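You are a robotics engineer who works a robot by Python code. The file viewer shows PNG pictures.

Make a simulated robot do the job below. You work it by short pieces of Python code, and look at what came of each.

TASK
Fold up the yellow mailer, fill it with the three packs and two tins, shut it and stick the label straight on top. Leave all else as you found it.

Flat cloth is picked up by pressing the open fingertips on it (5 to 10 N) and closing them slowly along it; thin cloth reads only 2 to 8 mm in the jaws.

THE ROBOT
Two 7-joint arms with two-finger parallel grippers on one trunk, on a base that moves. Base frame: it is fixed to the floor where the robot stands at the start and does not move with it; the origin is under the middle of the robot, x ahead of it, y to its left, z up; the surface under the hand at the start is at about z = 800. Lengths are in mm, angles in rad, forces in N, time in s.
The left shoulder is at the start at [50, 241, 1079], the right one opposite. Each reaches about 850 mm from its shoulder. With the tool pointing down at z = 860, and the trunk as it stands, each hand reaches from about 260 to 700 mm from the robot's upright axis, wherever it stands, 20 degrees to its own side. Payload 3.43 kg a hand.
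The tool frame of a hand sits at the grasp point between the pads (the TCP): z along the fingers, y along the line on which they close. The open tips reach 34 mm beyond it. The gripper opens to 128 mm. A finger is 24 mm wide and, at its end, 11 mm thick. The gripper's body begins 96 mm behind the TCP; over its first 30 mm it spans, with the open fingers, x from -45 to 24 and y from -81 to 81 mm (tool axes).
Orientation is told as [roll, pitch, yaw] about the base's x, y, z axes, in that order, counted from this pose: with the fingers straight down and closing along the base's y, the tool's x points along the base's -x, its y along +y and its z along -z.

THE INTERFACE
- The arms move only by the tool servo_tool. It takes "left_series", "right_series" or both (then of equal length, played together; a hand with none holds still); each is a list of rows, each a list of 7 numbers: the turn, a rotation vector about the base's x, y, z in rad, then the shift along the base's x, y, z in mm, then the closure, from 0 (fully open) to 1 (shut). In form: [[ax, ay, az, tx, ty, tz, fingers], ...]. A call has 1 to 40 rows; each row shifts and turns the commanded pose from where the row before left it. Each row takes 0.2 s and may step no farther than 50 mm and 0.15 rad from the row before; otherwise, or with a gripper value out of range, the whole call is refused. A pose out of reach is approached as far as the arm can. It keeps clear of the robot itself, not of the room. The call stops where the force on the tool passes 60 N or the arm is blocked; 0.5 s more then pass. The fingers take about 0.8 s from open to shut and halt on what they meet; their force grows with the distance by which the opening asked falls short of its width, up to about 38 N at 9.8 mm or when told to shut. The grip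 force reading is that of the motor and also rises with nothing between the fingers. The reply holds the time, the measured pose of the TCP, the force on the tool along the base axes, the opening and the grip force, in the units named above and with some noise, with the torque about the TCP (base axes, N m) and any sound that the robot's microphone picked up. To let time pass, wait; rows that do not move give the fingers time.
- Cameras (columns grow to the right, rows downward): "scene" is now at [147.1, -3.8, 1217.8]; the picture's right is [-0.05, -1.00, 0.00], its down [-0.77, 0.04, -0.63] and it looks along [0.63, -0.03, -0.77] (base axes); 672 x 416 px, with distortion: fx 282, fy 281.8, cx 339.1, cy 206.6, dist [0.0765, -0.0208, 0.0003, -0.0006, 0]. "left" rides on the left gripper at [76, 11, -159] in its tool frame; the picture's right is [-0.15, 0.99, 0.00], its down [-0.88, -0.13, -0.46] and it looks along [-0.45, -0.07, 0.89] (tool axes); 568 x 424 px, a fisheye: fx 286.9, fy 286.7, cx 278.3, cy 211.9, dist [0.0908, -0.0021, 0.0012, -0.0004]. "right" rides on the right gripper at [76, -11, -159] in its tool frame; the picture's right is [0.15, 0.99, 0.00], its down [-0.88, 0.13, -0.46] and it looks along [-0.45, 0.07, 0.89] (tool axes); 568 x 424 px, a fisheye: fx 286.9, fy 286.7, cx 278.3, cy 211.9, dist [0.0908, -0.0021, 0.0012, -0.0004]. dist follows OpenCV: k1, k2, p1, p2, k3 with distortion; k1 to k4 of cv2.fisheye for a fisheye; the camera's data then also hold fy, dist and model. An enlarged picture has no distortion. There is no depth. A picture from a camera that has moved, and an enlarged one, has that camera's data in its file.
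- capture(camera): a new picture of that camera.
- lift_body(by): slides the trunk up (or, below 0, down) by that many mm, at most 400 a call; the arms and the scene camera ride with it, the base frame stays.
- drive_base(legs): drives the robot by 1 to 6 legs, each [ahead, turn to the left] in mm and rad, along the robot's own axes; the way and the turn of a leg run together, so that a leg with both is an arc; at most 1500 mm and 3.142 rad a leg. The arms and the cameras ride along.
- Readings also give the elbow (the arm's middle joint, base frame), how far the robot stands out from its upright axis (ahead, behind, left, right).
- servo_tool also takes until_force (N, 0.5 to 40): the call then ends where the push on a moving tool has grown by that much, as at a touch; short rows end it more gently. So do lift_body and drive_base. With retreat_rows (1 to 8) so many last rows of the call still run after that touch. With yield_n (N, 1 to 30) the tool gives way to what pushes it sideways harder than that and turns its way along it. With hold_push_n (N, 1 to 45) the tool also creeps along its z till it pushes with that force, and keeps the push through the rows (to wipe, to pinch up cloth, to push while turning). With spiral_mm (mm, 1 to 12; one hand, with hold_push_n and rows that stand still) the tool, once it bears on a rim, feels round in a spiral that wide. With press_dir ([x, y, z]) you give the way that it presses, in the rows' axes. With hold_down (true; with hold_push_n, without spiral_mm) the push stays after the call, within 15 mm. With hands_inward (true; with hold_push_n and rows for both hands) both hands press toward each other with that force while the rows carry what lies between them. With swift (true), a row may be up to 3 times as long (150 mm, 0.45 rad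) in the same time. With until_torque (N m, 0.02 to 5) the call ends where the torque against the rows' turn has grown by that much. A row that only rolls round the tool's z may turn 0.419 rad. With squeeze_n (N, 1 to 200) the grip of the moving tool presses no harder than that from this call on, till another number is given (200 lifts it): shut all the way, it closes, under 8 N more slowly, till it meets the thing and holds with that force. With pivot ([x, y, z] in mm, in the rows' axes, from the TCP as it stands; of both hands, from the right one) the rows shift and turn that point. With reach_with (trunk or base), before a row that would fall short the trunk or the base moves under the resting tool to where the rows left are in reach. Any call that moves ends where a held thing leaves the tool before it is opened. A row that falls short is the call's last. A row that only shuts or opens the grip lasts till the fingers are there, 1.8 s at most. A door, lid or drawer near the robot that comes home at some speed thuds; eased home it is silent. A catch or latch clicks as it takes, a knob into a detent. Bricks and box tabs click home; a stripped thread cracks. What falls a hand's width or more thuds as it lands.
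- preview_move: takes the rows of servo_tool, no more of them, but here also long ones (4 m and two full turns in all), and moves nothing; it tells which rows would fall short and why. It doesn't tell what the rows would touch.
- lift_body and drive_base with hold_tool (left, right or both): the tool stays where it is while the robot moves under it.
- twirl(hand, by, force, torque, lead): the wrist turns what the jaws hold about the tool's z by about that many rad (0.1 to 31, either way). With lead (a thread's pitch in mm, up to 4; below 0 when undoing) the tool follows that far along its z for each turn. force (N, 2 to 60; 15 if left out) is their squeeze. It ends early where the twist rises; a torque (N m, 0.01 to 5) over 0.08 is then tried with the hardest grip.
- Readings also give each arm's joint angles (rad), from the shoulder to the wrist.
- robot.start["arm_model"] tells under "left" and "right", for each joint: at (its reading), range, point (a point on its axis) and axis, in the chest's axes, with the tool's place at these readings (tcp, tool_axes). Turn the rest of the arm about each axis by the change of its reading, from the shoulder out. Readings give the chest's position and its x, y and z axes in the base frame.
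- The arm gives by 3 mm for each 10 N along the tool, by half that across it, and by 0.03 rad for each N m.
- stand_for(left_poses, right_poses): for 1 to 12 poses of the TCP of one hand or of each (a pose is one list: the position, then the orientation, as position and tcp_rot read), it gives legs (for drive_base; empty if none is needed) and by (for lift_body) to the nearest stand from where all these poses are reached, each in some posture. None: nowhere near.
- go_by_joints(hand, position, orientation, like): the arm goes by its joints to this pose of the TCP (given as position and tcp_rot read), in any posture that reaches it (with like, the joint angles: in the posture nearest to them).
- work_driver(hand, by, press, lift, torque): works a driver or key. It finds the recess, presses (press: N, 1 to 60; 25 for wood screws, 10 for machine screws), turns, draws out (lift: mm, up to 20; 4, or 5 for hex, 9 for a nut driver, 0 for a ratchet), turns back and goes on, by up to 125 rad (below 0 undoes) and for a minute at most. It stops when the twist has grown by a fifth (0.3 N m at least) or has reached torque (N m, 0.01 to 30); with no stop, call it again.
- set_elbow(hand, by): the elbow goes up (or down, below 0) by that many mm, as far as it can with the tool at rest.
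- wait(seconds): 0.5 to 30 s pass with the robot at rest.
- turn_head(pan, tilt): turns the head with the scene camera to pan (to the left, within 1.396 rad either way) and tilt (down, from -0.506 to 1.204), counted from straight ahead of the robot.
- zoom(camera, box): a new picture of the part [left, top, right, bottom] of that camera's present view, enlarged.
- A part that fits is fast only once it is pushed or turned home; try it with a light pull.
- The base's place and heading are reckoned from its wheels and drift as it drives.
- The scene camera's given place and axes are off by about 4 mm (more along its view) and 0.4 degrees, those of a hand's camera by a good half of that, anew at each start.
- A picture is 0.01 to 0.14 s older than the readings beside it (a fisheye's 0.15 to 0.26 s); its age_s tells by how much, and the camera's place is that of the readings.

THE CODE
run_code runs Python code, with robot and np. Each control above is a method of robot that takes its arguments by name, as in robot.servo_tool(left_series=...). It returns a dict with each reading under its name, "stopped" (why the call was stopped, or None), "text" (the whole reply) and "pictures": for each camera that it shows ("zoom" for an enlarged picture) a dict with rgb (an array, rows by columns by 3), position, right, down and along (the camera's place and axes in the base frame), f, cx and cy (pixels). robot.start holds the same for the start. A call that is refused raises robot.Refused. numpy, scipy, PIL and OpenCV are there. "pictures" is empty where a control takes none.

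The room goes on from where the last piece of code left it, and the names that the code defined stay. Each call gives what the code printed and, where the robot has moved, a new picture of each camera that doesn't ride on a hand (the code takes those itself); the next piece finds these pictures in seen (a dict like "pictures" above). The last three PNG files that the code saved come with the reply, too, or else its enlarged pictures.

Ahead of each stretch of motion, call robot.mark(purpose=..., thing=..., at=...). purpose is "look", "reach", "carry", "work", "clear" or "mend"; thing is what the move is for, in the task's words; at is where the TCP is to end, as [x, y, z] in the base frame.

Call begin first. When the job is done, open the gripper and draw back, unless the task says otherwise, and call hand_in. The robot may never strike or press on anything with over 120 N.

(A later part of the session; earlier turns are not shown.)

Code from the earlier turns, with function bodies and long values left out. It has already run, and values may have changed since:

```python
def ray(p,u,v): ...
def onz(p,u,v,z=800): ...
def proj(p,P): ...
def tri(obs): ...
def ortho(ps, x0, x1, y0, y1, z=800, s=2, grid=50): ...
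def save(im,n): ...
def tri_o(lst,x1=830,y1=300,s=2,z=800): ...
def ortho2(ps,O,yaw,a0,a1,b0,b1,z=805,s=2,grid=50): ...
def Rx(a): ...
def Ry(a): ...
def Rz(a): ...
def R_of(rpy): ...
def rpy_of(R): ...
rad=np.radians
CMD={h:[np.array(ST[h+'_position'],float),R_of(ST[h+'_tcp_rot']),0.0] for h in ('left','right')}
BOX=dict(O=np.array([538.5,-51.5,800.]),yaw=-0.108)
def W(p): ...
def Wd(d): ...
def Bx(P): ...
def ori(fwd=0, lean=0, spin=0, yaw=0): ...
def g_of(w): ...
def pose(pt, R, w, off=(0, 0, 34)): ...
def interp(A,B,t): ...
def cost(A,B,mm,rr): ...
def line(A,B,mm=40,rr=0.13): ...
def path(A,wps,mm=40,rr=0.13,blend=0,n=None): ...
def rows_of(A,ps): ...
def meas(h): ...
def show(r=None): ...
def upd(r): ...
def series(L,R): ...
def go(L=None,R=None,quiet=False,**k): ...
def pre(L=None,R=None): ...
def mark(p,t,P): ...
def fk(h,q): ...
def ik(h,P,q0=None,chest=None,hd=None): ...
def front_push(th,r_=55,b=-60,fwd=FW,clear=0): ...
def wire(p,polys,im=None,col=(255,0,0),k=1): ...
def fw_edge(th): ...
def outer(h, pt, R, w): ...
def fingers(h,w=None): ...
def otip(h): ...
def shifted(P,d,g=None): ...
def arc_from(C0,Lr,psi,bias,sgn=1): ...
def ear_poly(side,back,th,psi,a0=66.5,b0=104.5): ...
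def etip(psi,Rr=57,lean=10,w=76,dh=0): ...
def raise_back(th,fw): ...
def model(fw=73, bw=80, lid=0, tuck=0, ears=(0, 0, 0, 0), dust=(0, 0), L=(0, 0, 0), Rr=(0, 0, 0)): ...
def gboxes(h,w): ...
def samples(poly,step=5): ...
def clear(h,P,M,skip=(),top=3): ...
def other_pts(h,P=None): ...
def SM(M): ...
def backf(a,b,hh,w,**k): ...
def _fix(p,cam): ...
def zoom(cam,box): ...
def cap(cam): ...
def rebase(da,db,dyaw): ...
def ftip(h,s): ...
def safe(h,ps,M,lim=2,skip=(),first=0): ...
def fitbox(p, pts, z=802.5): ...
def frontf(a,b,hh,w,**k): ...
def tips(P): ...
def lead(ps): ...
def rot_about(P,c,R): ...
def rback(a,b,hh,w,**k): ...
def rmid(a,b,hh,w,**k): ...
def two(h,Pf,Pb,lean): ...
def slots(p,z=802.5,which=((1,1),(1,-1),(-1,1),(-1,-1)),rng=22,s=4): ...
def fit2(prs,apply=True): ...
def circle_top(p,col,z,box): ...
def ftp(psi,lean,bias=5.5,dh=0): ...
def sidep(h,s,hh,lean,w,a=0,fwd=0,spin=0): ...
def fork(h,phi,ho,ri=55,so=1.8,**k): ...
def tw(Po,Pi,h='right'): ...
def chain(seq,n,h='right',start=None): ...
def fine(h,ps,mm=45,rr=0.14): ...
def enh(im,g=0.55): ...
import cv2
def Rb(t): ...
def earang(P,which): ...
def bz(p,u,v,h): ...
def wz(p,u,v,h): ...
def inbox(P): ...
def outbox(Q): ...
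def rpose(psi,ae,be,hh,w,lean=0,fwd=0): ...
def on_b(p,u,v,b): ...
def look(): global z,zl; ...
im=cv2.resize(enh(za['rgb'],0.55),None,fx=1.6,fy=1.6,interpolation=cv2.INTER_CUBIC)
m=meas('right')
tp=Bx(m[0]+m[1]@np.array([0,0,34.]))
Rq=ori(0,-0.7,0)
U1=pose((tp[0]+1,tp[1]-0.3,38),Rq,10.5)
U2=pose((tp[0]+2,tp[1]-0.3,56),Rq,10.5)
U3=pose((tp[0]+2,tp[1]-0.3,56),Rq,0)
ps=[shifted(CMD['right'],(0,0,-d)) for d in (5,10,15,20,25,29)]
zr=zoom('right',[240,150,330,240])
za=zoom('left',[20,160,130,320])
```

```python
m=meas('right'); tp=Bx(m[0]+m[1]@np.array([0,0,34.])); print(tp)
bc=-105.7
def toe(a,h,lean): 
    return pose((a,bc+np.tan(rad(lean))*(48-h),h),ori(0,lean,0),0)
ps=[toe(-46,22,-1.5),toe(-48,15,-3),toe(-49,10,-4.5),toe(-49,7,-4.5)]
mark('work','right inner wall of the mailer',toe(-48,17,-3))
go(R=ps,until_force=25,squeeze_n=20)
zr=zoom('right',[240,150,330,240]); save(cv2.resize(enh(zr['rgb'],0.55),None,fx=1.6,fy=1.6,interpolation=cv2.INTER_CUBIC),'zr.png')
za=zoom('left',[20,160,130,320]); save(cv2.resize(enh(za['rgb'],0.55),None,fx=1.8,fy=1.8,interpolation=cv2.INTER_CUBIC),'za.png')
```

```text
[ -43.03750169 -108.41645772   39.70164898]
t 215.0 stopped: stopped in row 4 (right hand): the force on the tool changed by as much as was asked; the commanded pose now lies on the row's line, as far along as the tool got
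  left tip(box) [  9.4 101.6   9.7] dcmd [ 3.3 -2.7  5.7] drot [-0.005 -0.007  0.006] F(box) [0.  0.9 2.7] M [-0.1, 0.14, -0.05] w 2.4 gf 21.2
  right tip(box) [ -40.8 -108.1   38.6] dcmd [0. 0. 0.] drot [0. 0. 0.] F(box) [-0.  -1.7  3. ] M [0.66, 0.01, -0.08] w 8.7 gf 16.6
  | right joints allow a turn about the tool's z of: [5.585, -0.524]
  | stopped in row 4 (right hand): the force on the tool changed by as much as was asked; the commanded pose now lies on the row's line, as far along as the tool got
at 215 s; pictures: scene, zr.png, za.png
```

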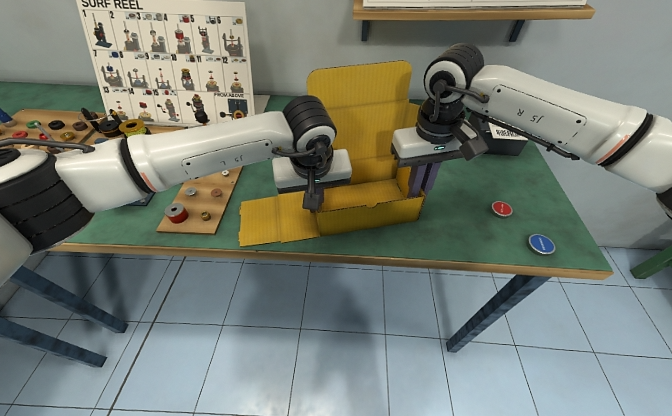

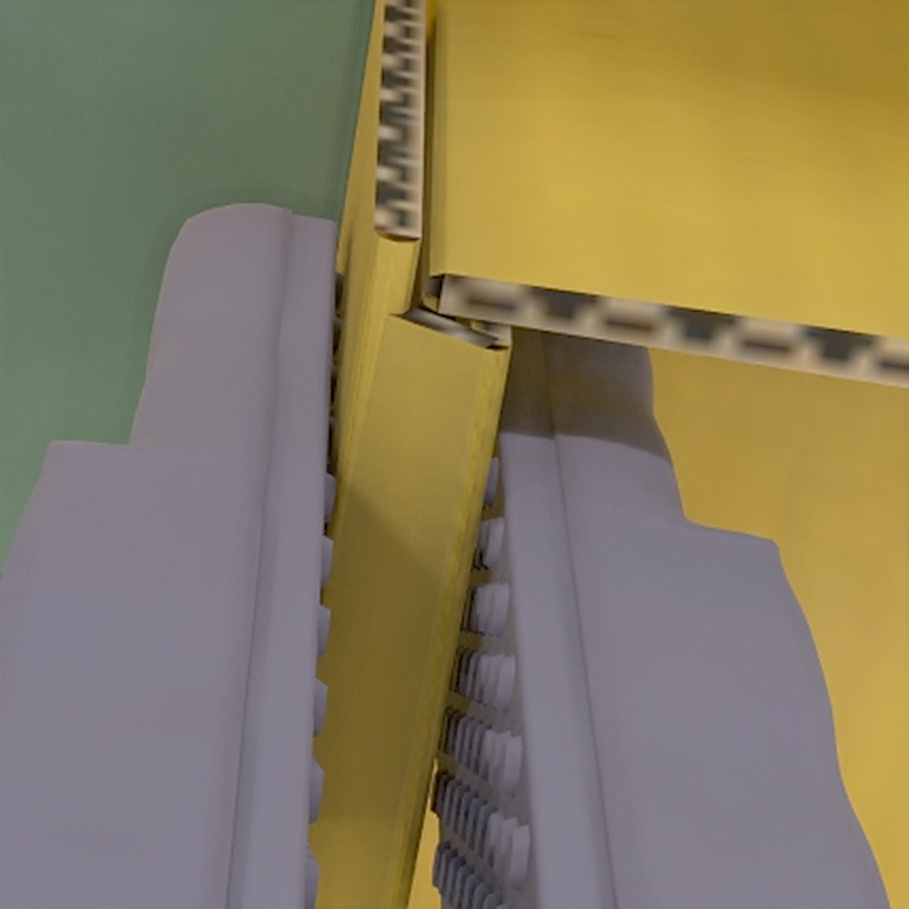

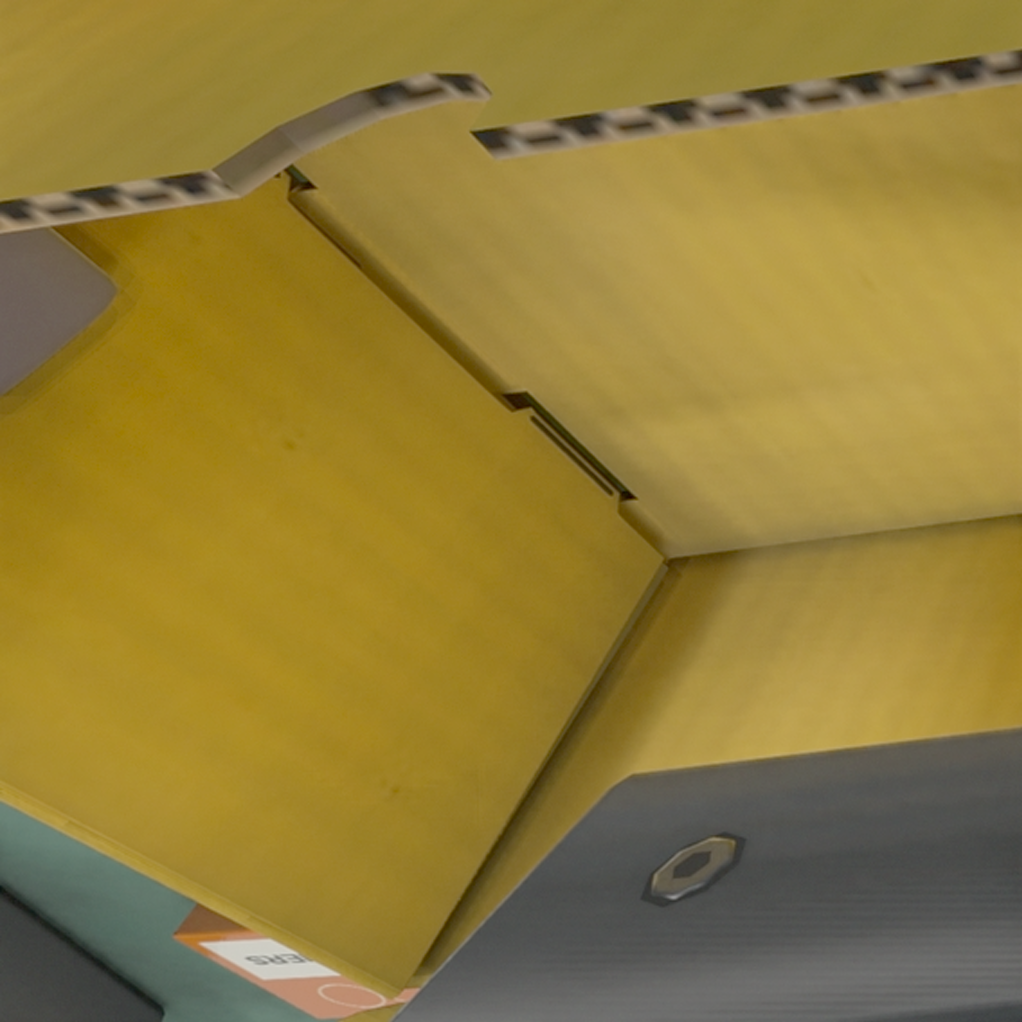

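```python
m=meas('right'); print((Rz(-BOX['yaw'])@m[1]).round(4), Bx(m[0]).round(1))
def rimtilt(box=(262,160,312,210)):
    global zr
    zr=zoom('right',list(box)); save(cv2.resize(enh(zr['rgb'],0.55),None,fx=1.6,fy=1.6,interpolation=cv2.INTER_CUBIC),'zr.png')
    p0=np.array(proj(zr,W((-61,-106,80)))).ravel()
    J=np.array([(np.array(proj(zr,W(p))).ravel()-p0)*1.6 for p in ((-61,-105,80),(-61,-106,81))]).T
    print(J.round(1)); return J
J=rimtilt()
zq=zoom('scene',[395,150,445,210]); save(cv2.resize(enh(zq['rgb'],0.7),None,fx=1.6,fy=1.6,interpolation=cv2.INTER_CUBIC),'zq.png')
```

```text
[[-1.      0.0059  0.0069]
 [ 0.0057  0.9997 -0.022 ]
 [-0.007  -0.022  -0.9997]] [ -41.1 -107.4   72.6]
[[20.7  0.1]
 [ 2.9  7.8]]
at 215 s; pictures: zr.png, zq.png
```

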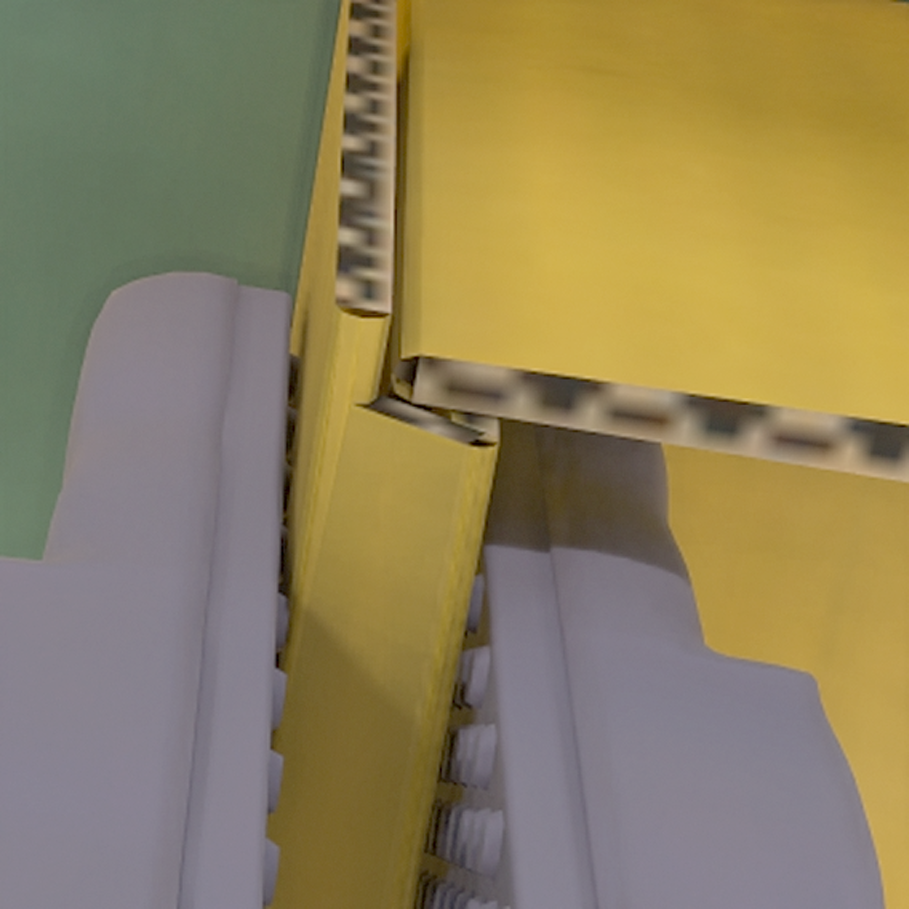

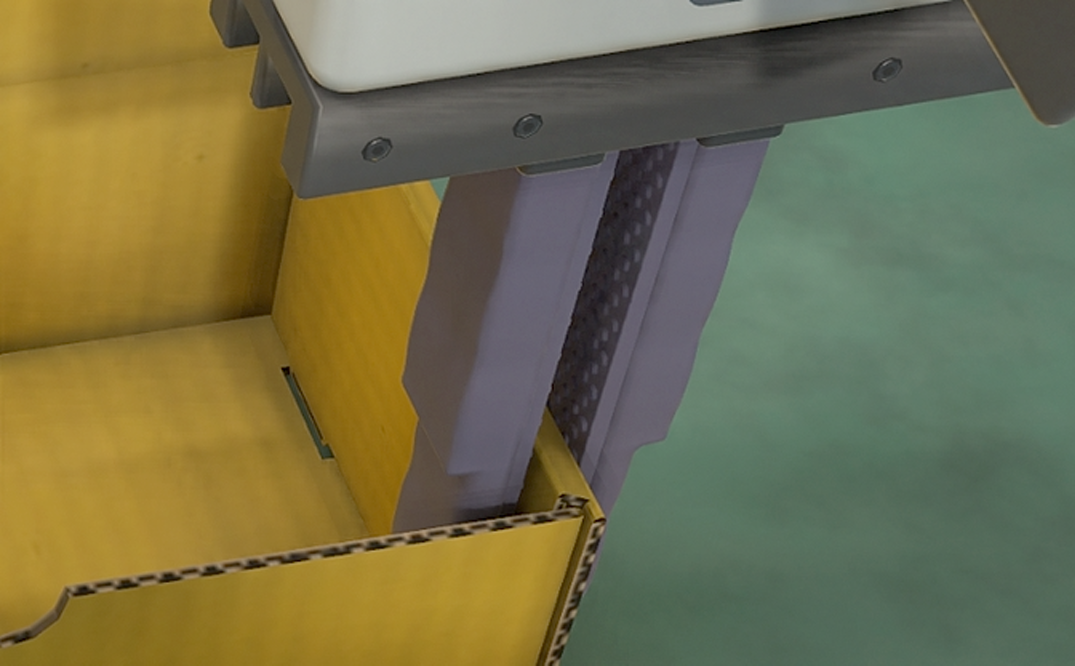

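```python
Rq=ori(0,-0.1,0)
V0=(CMD['right'][0],CMD['right'][1],g_of(10.5))
V1=pose((-41,-106.3,47),Rq,10.5)
V2=pose((-41,-106.3,47),Rq,0)
mark('reach','right inner wall of the mailer',V2)
go(R=[V0,V1],quiet=True)
go(R=[V2]*6,squeeze_n=7)
m=meas('right'); print((Rz(-BOX['yaw'])@m[1]).round(4))
J=rimtilt((262,155,312,205))
za=zoom('left',[20,160,130,320]); save(cv2.resize(enh(za['rgb'],0.55),None,fx=1.8,fy=1.8,interpolation=cv2.INTER_CUBIC),'za.png')
```

```text
t 218.6 stopped: None
  left tip(box) [  9.4 101.2   9.7] dcmd [ 3.2 -2.9  5.7] drot [-0.01  -0.01   0.005] F(box) [-0.2  0.5  4.6] M [-0.36, 0.01, -0.06] w 2.4 gf 21.4
  right tip(box) [ -42.  -109.1   44.9] dcmd [-1.1 -2.1 -2.1] drot [-0.02  -0.005 -0.004] F(box) [-1.4 -2.4 -1. ] M [-0.01, 0.03, 0.0] w 8.6 gf 5.2
  | right joints allow a turn about the tool's z of: [5.585, -0.524]
[[-1.      0.0037  0.0019]
 [ 0.0037  0.9998 -0.022 ]
 [-0.002  -0.022  -0.9998]]
[[20.1 -0.1]
 [ 2.9  7.3]]
at 219 s; pictures: scene, zr.png, za.png
```

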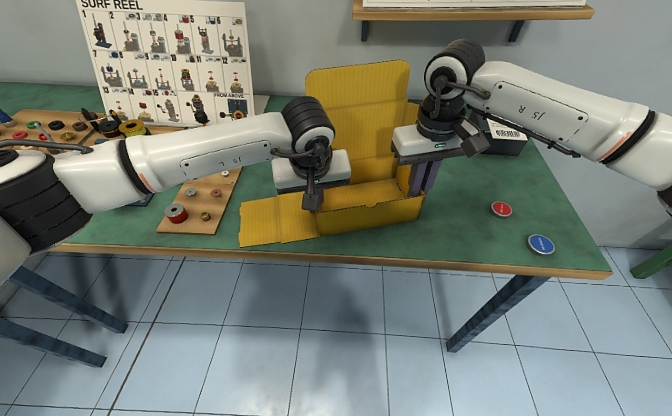

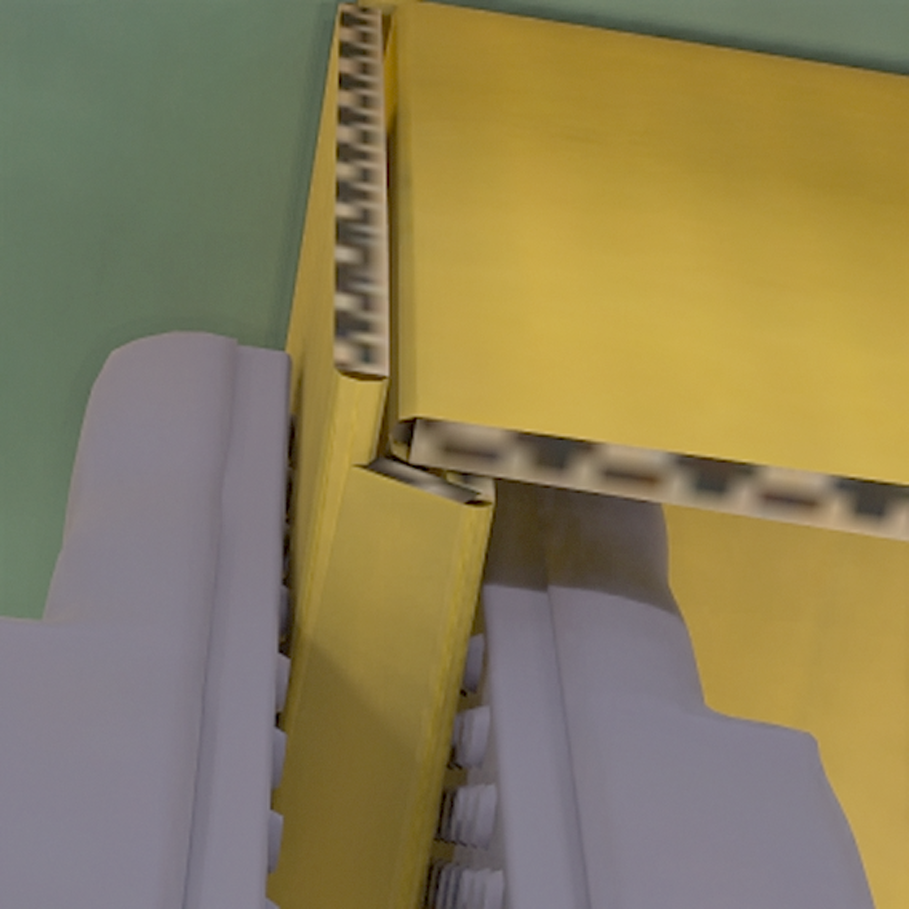

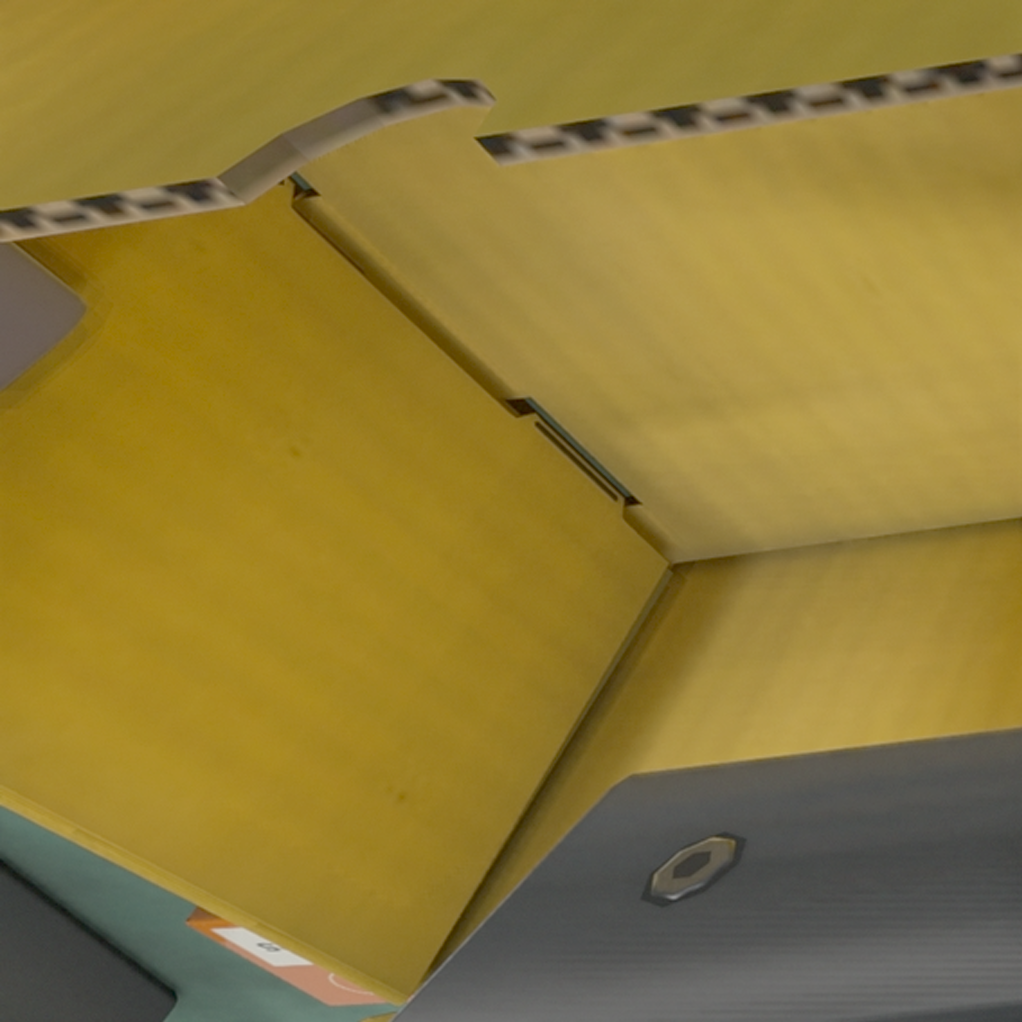

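```python
def Ra_(t): return Rz(BOX['yaw'])@Rx(t)@Rz(-BOX['yaw'])
S=rot_about(CMD['right'],W((-41,-108,62)),Ra_(rad(1.2)))
print((Rz(-BOX['yaw'])@S[1]).round(3))
ps=[S]+[shifted(S,(0,0,-d)) for d in (4,8,12,16,20)]
mark('work','right inner wall of the mailer',shifted(S,(0,0,-9)))
go(R=ps,until_force=34)
m=meas('right'); print((Rz(-BOX['yaw'])@m[1]).round(4))
J=rimtilt((262,160,312,210))
za=zoom('left',[20,160,130,320]); save(cv2.resize(enh(za['rgb'],0.55),None,fx=1.8,fy=1.8,interpolation=cv2.INTER_CUBIC),'za.png')
```

```text
[[-1.     0.     0.   ]
 [-0.     1.     0.019]
 [-0.     0.019 -1.   ]]
t 220.2 stopped: None
  left tip(box) [  9.3 102.1   9.7] dcmd [ 3.1 -2.4  5.7] drot [ 0.001 -0.008  0.007] F(box) [1.1 0.5 4.8] M [-0.01, 0.11, -0.02] w 2.4 gf 21.3
  right tip(box) [ -40.4 -107.3   27.4] dcmd [ 0.5 -0.6  0.4] drot [-0.021 -0.006 -0.002] F(box) [-0.7 -2.   6.5] M [-0.05, 0.01, 0.0] w 9.0 gf 5.9
  | right joints allow a turn about the tool's z of: [5.585, -0.524]
[[-1.      0.0017  0.003 ]
 [ 0.0017  1.     -0.002 ]
 [-0.003  -0.002  -1.    ]]
[[22.1  0.4]
 [ 3.   8.5]]
at 220 s; pictures: scene, zr.png, za.png
```

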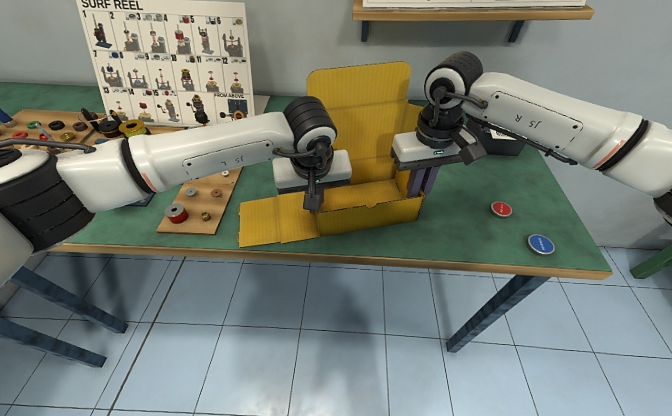

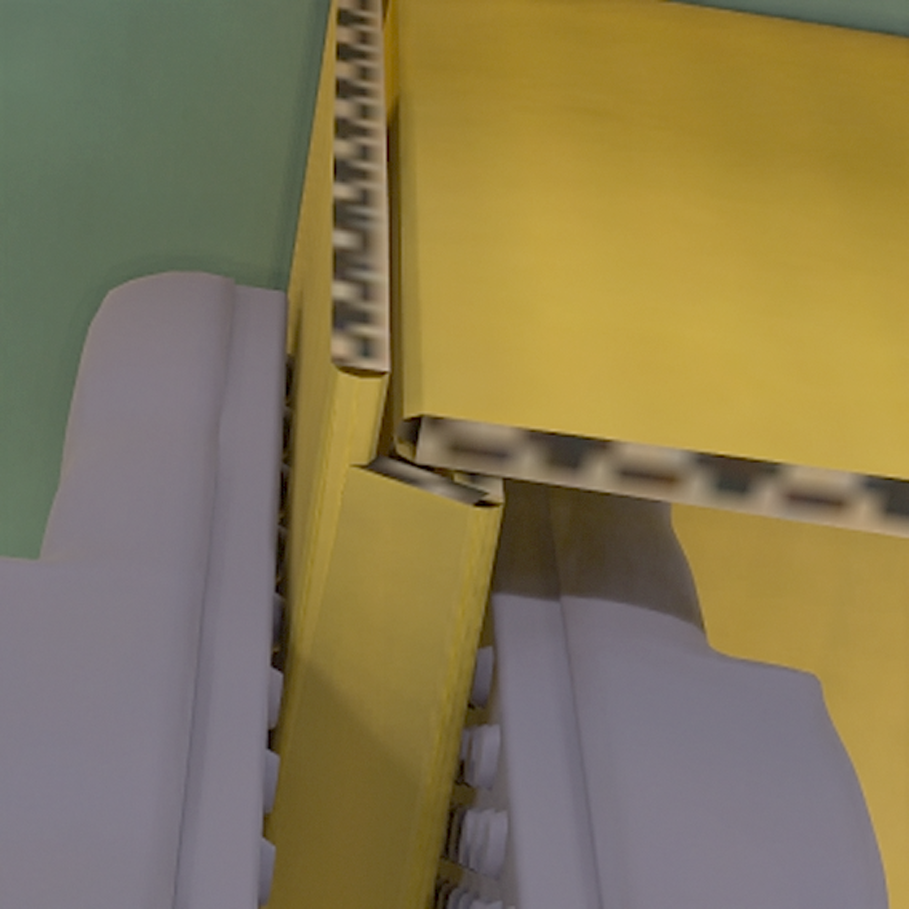

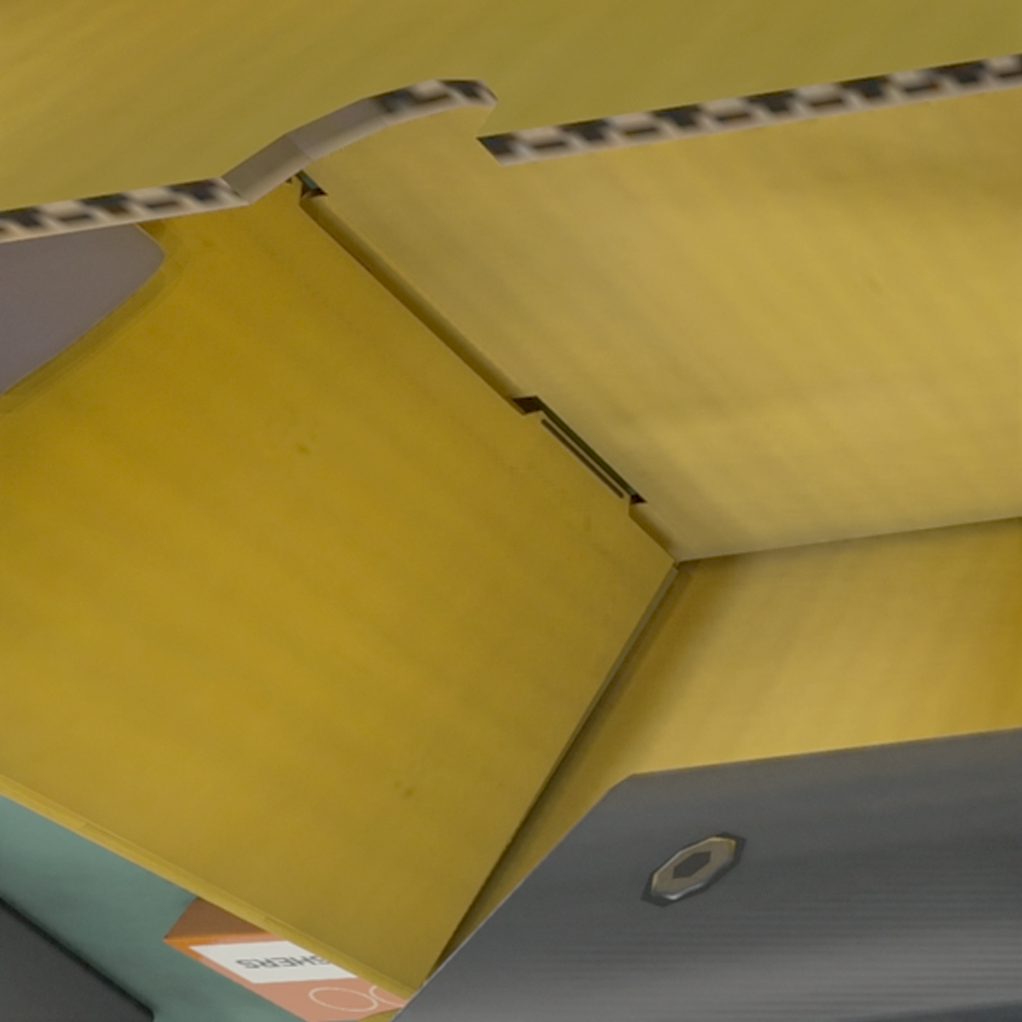

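```python
m=meas('right'); CMD['right']=(m[0],m[1],1.0)
c=W((-41,-107.3,50))
T1=shifted(rot_about(CMD['right'],c,Ra_(rad(-1.5))),(-4,0,-6))
T2=shifted(rot_about(CMD['right'],c,Ra_(rad(-3))),(-7,0.5,-10))
T3=shifted(rot_about(CMD['right'],c,Ra_(rad(-4.3))),(-7,1,-14))
mark('work','right inner wall of the mailer',T3)
go(R=[T1,T2],quiet=True)
go(R=[T3]*4,squeeze_n=20)
m=meas('right'); print((Rz(-BOX['yaw'])@m[1]).round(4))
J=rimtilt((262,175,312,225))
za=zoom('left',[20,160,130,320]); save(cv2.resize(enh(za['rgb'],0.55),None,fx=1.8,fy=1.8,interpolation=cv2.INTER_CUBIC),'za.png')
```

```text
t 222.2 stopped: None
  left tip(box) [  9.  102.2   9.6] dcmd [ 2.9 -2.2  5.6] drot [-0.    -0.005  0.004] F(box) [0.6 2.3 3.2] M [-0.06, 0.13, -0.09] w 2.4 gf 21.7
  right tip(box) [ -47.  -108.6   17.4] dcmd [ 0.3 -1.8  4. ] drot [ 0.036  0.001 -0.004] F(box) [ 0.6 -7.4 13.1] M [1.06, 0.26, -0.18] w 10.2 gf 18.9
  | right joints allow a turn about the tool's z of: [5.585, -0.524]
[[-1.      0.006   0.0068]
 [ 0.0057  0.9991 -0.041 ]
 [-0.007  -0.041  -0.9991]]
[[23.2 -0.7]
 [ 3.4 10.4]]
at 222 s; pictures: scene, zr.png, za.png
```

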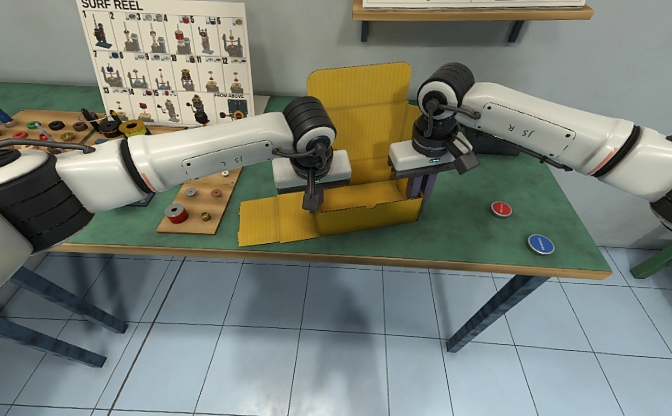

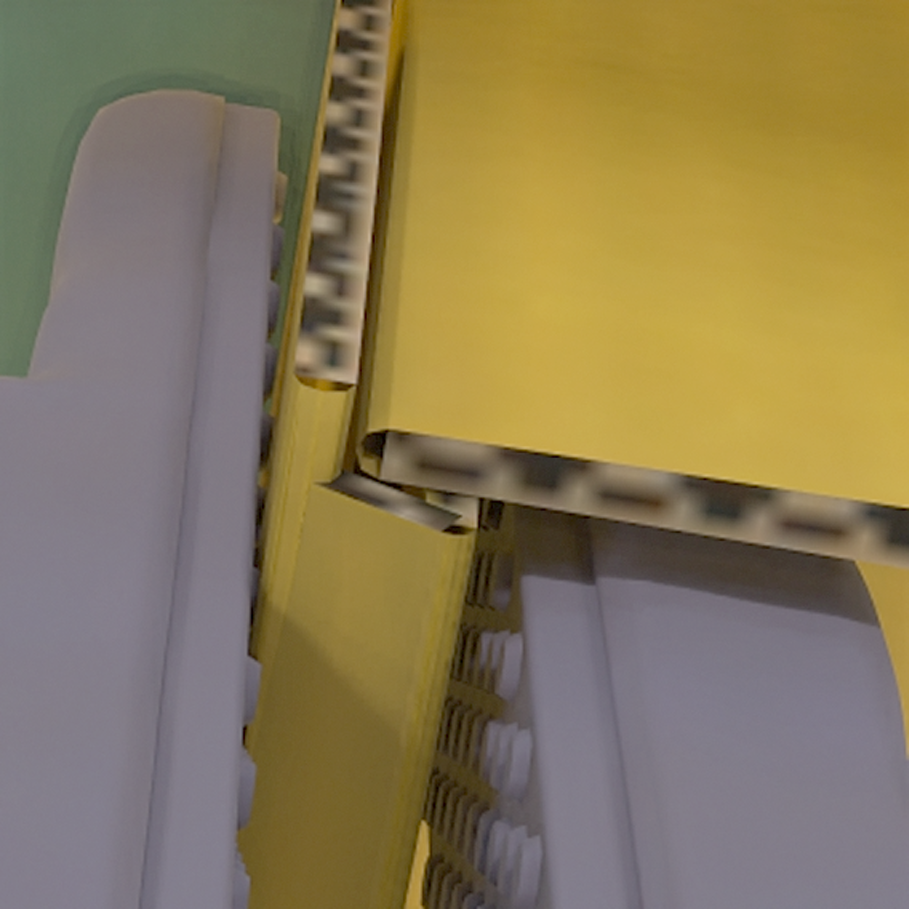

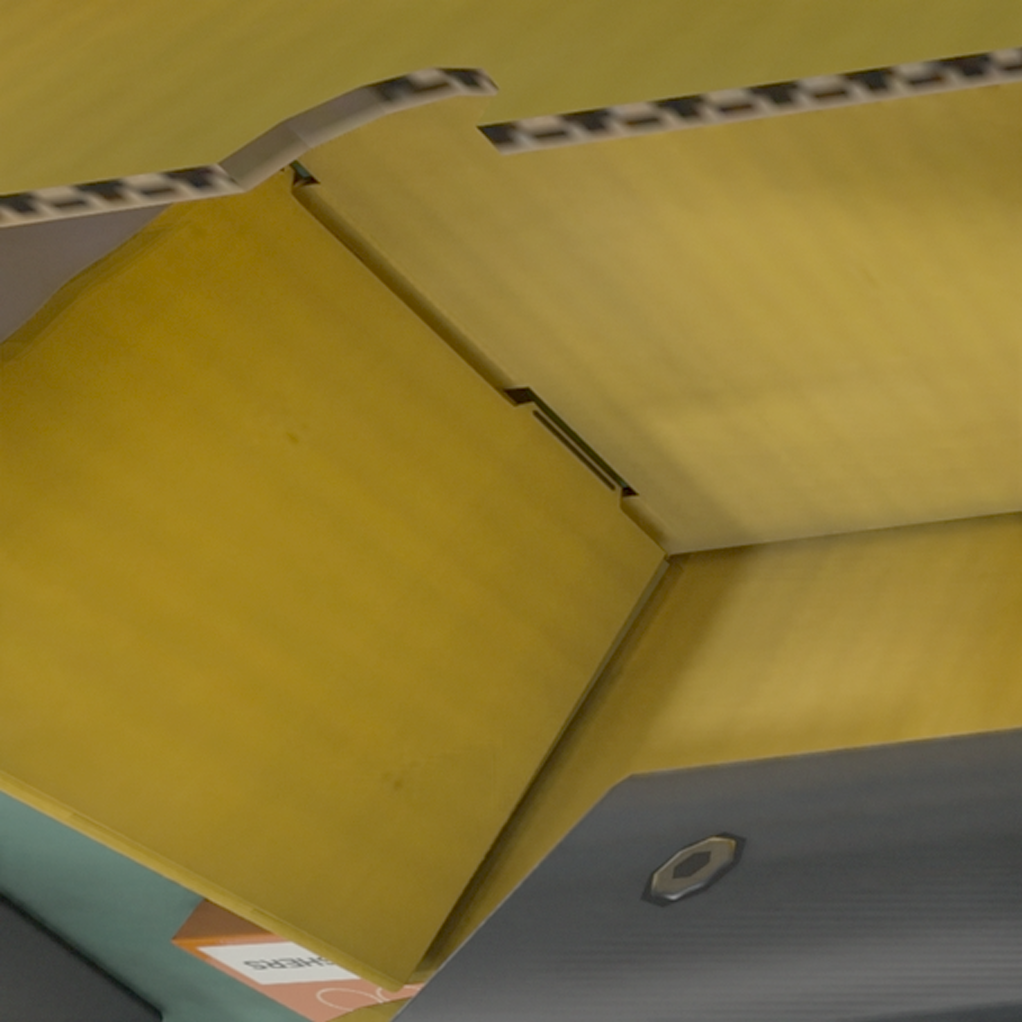

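```python
m=meas('left'); CMD['left']=(m[0]+Wd((0,0,-2)),m[1],CMD['left'][2])
P0=(m[0].copy(),m[1].copy(),g_of(24))
P1=pose((8,106,90),ori(12,-6,3),24)
ps=fine('left',[P0]+path(P0,[P1],mm=42,rr=0.13))
mark('clear','left ears of the mailer',P1)
go(L=ps,squeeze_n=200)
J=rimtilt((262,175,312,225))
za=zoom('left',[15,110,135,310]); save(cv2.resize(enh(za['rgb'],0.55),None,fx=1.8,fy=1.8,interpolation=cv2.INTER_CUBIC),'za.png')
```

```text
t 224.0 stopped: None
  left tip(box) [  7.6 105.1  92.5] dcmd [-0.4 -1.   2.5] drot [0.001 0.002 0.001] F(box) [-0.1  0.  -0.7] M [0.0, 0.02, 0.01] w 23.4 gf 0.0
  right tip(box) [ -46.5 -102.7   18.2] dcmd [0.7 3.9 4.8] drot [0.043 0.    0.004] F(box) [ 1.4 -0.8 11.9] M [1.03, 0.24, -0.07] w 9.9 gf 17.7
  | left joints allow a turn about the tool's z of: [1.222, -5.061]
[[23.2 -1.2]
 [ 3.5 10.3]]
at 224 s; pictures: scene, zr.png, za.png
```

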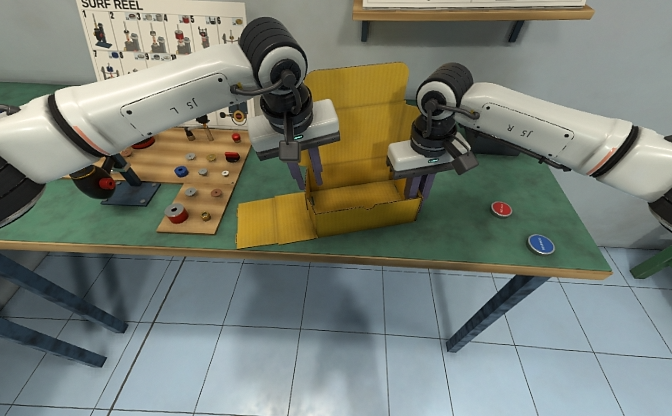

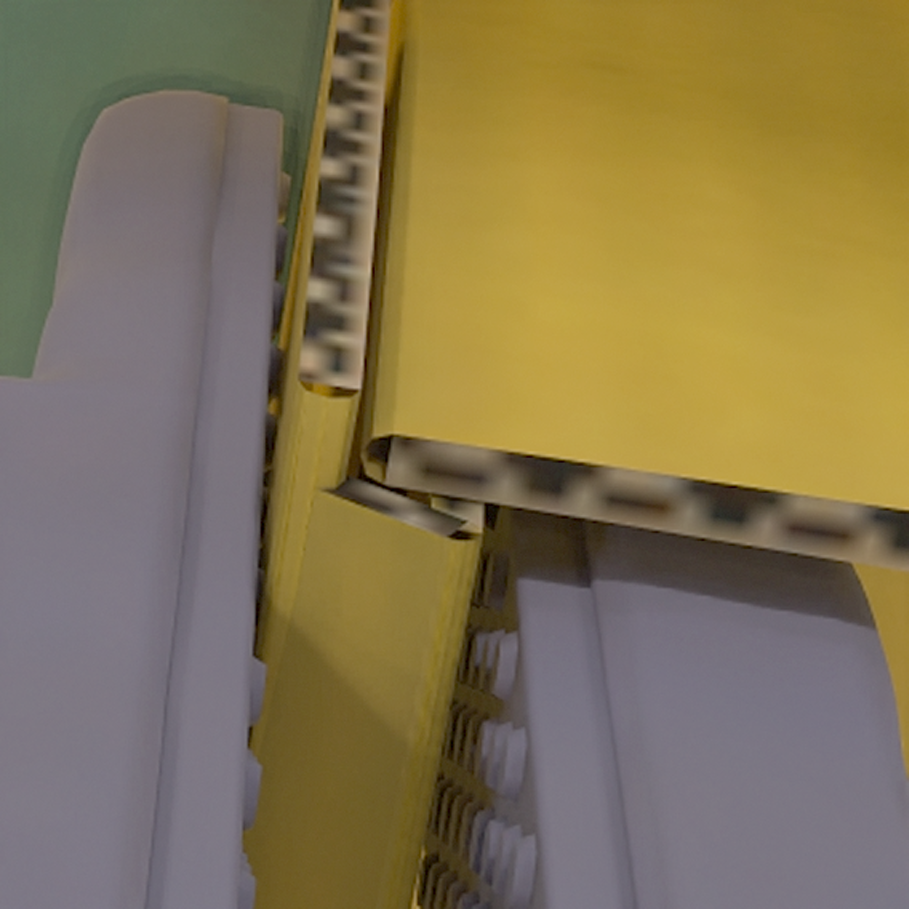

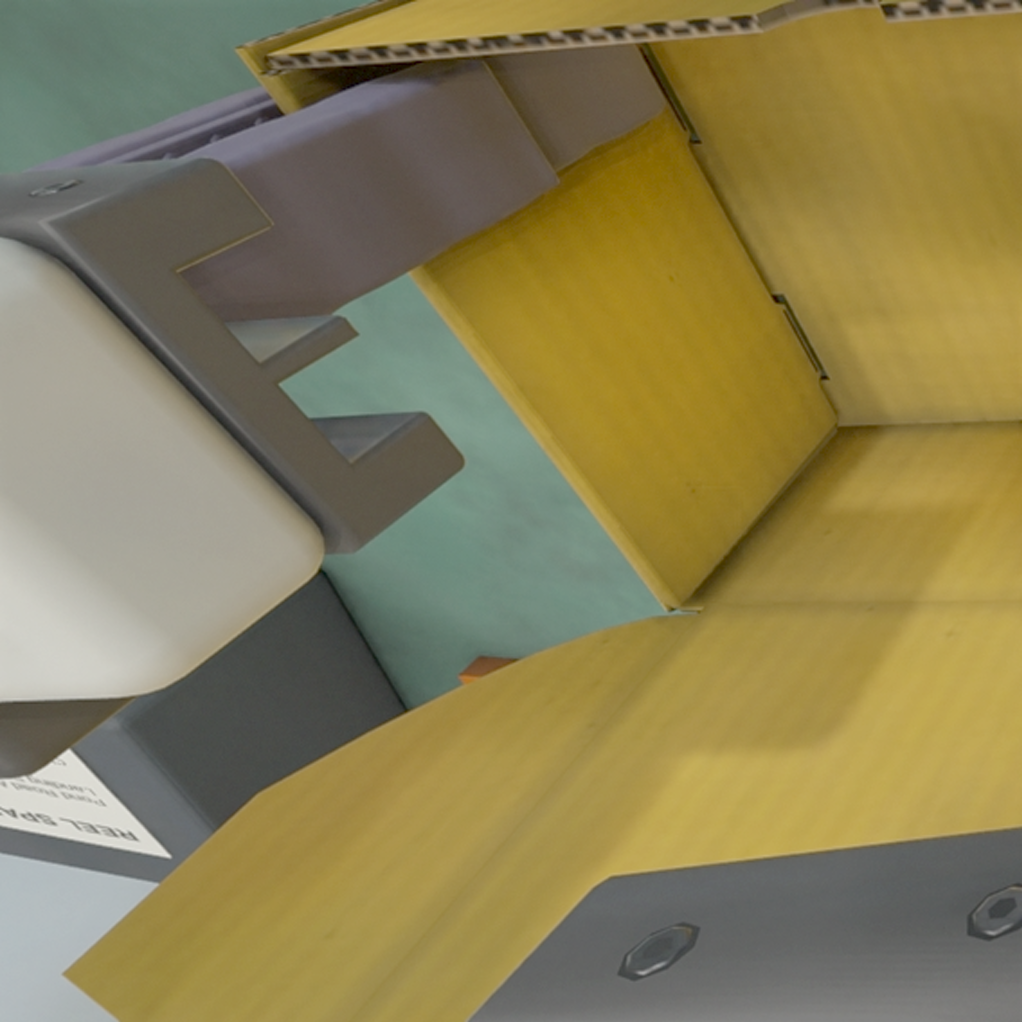

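```python
pl=cap('left'); o2=ortho2([pl],BOX['O'],BOX['yaw'],-110,110,-130,300,z=802.5,s=3,grid=20); save(o2,'o2.png')
print(slots(pl,which=((1,1),(-1,1),(1,-1))))
za_=za
print('dust tip by left cam on a-planes')
def on_a(p,u,v,a):
    o=Bx(p['position']); q=bz(p,u,v,0); t=(a-o[0])/(q[0]-o[0]); return (o+t*(q-o)).round(1)
sc=zoom('scene',[280,40,440,240]); save(cv2.resize(sc['rgb'],None,fx=2,fy=2,interpolation=cv2.INTER_CUBIC),'z.png')
```

```text
[((np.float64(36.48570724494825), np.float64(104.18100049285363)), (35, 100.5))]
dust tip by left cam on a-planes
at 224 s; pictures: o2.png, z.png
```

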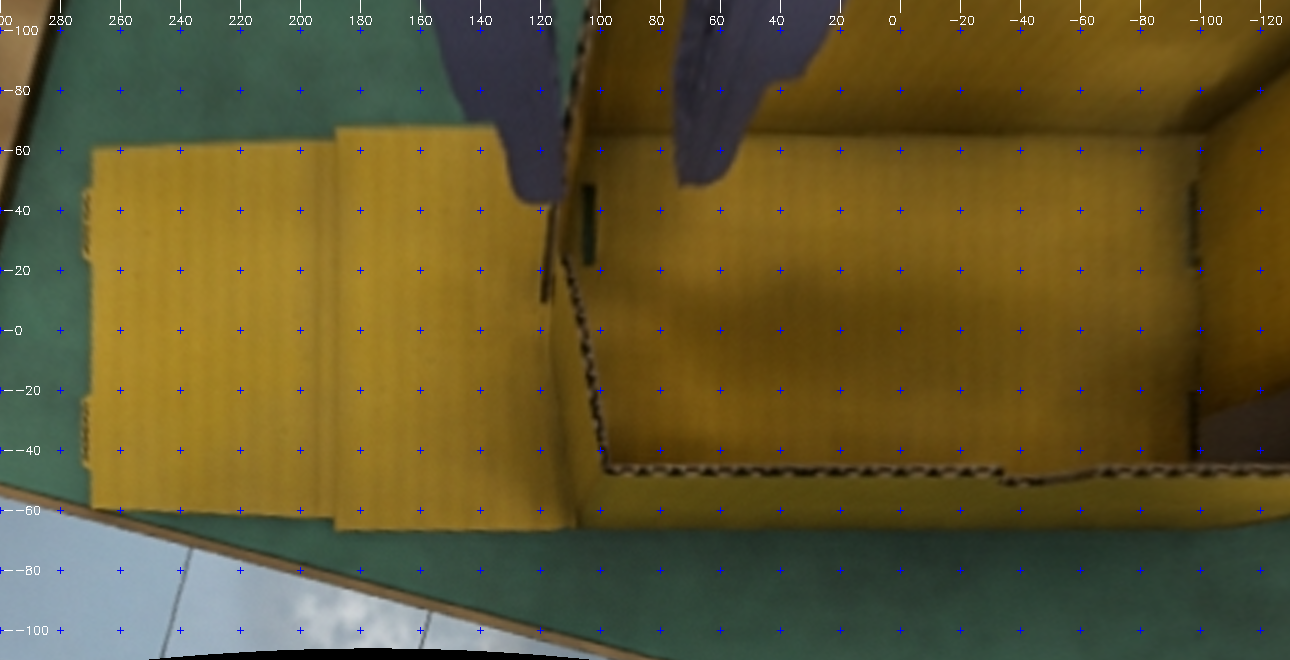

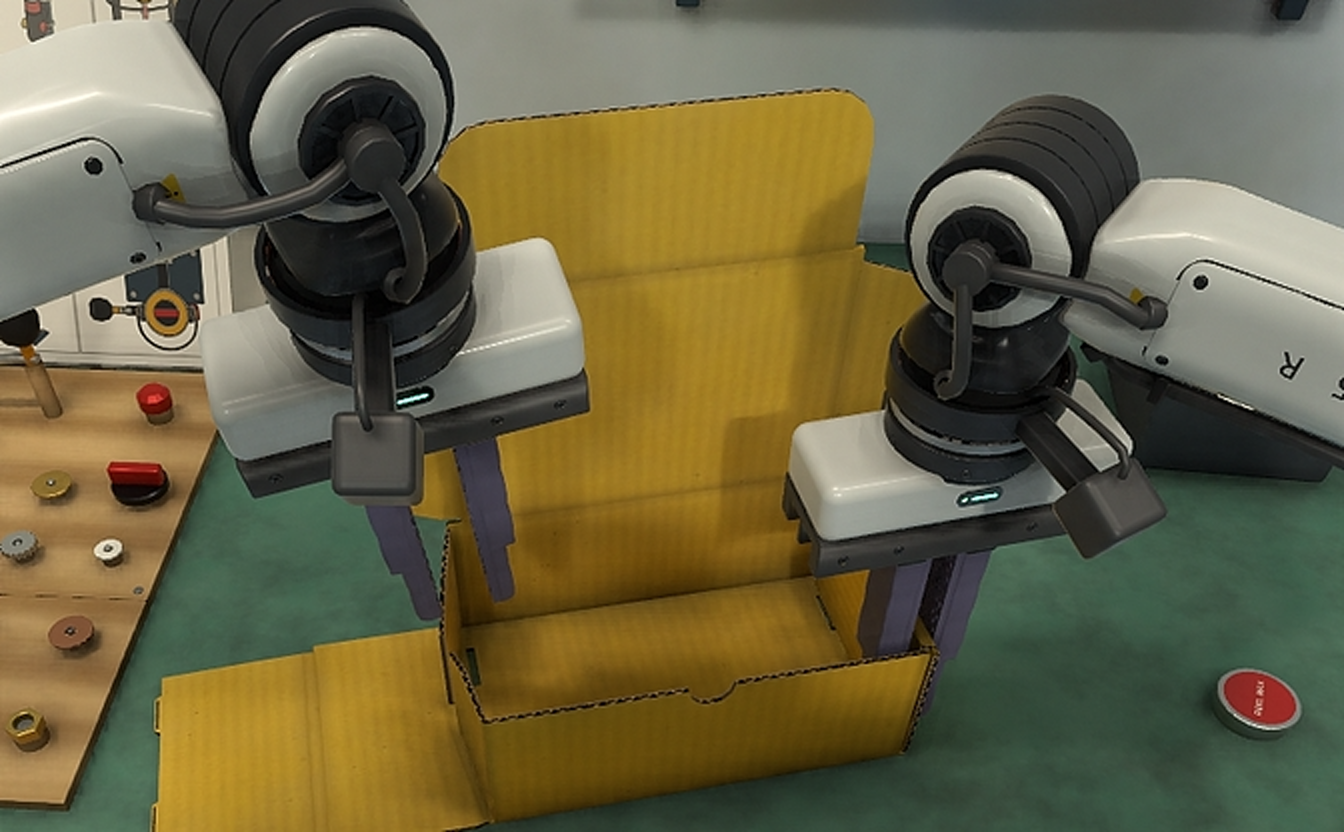

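```python
rebase(0.3,3.2,-0.003)
print(on_b(sc,862/2,246/2,-95.5), on_b(sc,874/2,125/2,-91), on_b(sc,935/2,650/2,-104))
for lid in (0,-4,-8):
    Mx=model(fw=92,bw=92,lid=lid); print(lid,np.array(Mx['lid'])[:4].round(0).tolist(), (np.array(proj(sc,W(np.array(Mx['lid'])[2])))*2).round(),(np.array(proj(sc,W(np.array(Mx['lid'])[1])))*2).round())
M=model(fw=92,bw=92,lid=-4,ears=(84,88,82,88),Rr=(90,65,115)); M['other']=other_pts('right')
res=[]
for a in (28,34,40,46):
  for fw in (6,9,12,15):
    for ln in (-68,-72):
      for sp in (0,4):
        P=pose((a,-102.5,80),ori(fw,ln,sp),0,off=(0,11,34))
        c=clear('left',P,M,top=3,skip=('i-1','o-1','be-1'))
        res.append((c[0][0],a,fw,ln,sp,c))
for r in sorted(res,key=lambda r:-r[0])[:8]: print(r)
```

```text
[ 71.6 -95.5 206.4] [ 73.  -91.  260.9] [ -70.3 -104.    86.1]
0 [[63.0, -96.0, 79.0], [59.0, -96.0, 205.0], [59.0, 96.0, 205.0], [63.0, 96.0, 79.0]] [[445. 309.]] [[871. 264.]]
-4 [[63.0, -96.0, 79.0], [68.0, -96.0, 205.0], [68.0, 96.0, 205.0], [63.0, 96.0, 79.0]] [[443. 298.]] [[864. 254.]]
-8 [[63.0, -96.0, 79.0], [77.0, -96.0, 204.0], [77.0, 96.0, 204.0], [63.0, 96.0, 79.0]] [[441. 288.]] [[858. 245.]]
(8, 40, 12, -68, 4, [(8, 'lid', 'plug'), (10, 'be1', 'hous'), (10, 'other', 'rail')])
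(7, 34, 9, -68, 4, [(7, 'lid', 'plug'), (9, 'be1', 'hous'), (11, 'other', 'rail')])
(6, 28, 6, -68, 0, [(6, 'lid', 'plug'), (6, 'other', 'rail'), (10, 'be1', 'hous')])
(6, 28, 6, -68, 4, [(6, 'lid', 'plug'), (9, 'be1', 'hous'), (12, 'lid', 'wrist')])
(5, 28, 9, -68, 4, [(5, 'other', 'rail'), (10, 'be1', 'hous'), (12, 'fe1', 'hous')])
(5, 34, 9, -68, 0, [(5, 'other', 'rail'), (8, 'lid', 'plug'), (11, 'be1', 'hous')])
(5, 46, 15, -68, 4, [(5, 'd-1', 'tip-'), (6, 'b', 'tip+'), (6, 'd-1', 'tip+')])
(4, 34, 12, -68, 4, [(4, 'other', 'rail'), (11, 'be1', 'hous'), (12, 'fe1', 'hous')])
at 224 s; pictures: none, as the robot has not moved
```

```python
A=CMD['left']
P2=pose((16,30,106),ori(12,-38,4),0)
P2b=pose((29,-55,103),ori(11,-60,4),0)
P3=pose((38,-102,90),ori(11,-68,4),0,off=(0,11,34))
ps=fine('left',path(A,[P2,P2b,P3],mm=40,rr=0.13,blend=15))
def fitslots(zl,pts):
    for nm,u,v in pts: print(nm,bz(zl,u/1.8,v/1.8,2.5))
if safe('left',ps,M,lim=3):
    mark('reach','rim of the right inner wall of the mailer',P3)
    go(L=ps)
    m=meas('left'); print('corner',Bx(m[0]+m[1]@np.array([0,11,34.])).round(1))
    zl=zoom('left',[250,20,450,240]); save(cv2.resize(enh(zl['rgb'],0.6),None,fx=1.8,fy=1.8,interpolation=cv2.INTER_CUBIC),'zl.png')
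    for p in ((-21.5,-98.3,2.5),(21.5,-98.3,2.5),(48.5,-98.3,2.5),(-20,-100.7,83),(20,-100.7,83)): print(p,(np.array(proj(zl,W(p)))*1.8).round())
```

```text
[(18, 'be1', 'tip+'), (27, 'be1', 'tip+'), (39, 'lid', 'tip-'), (37, 'lid', 'tip-'), (34, 'lid', 'tip-'), (28, 'd1', 'plug'), (22, 'lid', 'plug'), (16, 'lid', 'plug'), (8, 'i-1', 'tip+')]
every row is in reach
t 226.4 stopped: None
  left tip(box) [  42. -105.  101.] dcmd [3.3 0.9 0.8] drot [ 0.001 -0.001 -0.002] F(box) [ 0.7 -0.6 -0.6] M [0.01, 0.03, 0.01] w 0.0 gf 28.3
  right tip(box) [ -46.6 -106.    18.2] dcmd [0.6 3.9 4.8] drot [0.043 0.    0.004] F(box) [ 1.9 -0.3 11.4] M [1.06, 0.26, -0.07] w 9.9 gf 17.6
  | left joints allow a turn about the tool's z of: [0.524, -5.411]
corner [  41.3 -101.1   90.8]
(-21.5, -98.3, 2.5) [[684. 341.]]
(21.5, -98.3, 2.5) [[636. 585.]]
(48.5, -98.3, 2.5) [[611. 709.]]
(-20, -100.7, 83) [[256. 430.]]
(20, -100.7, 83) [[261. 670.]]
at 226 s; pictures: scene, zl.png
```

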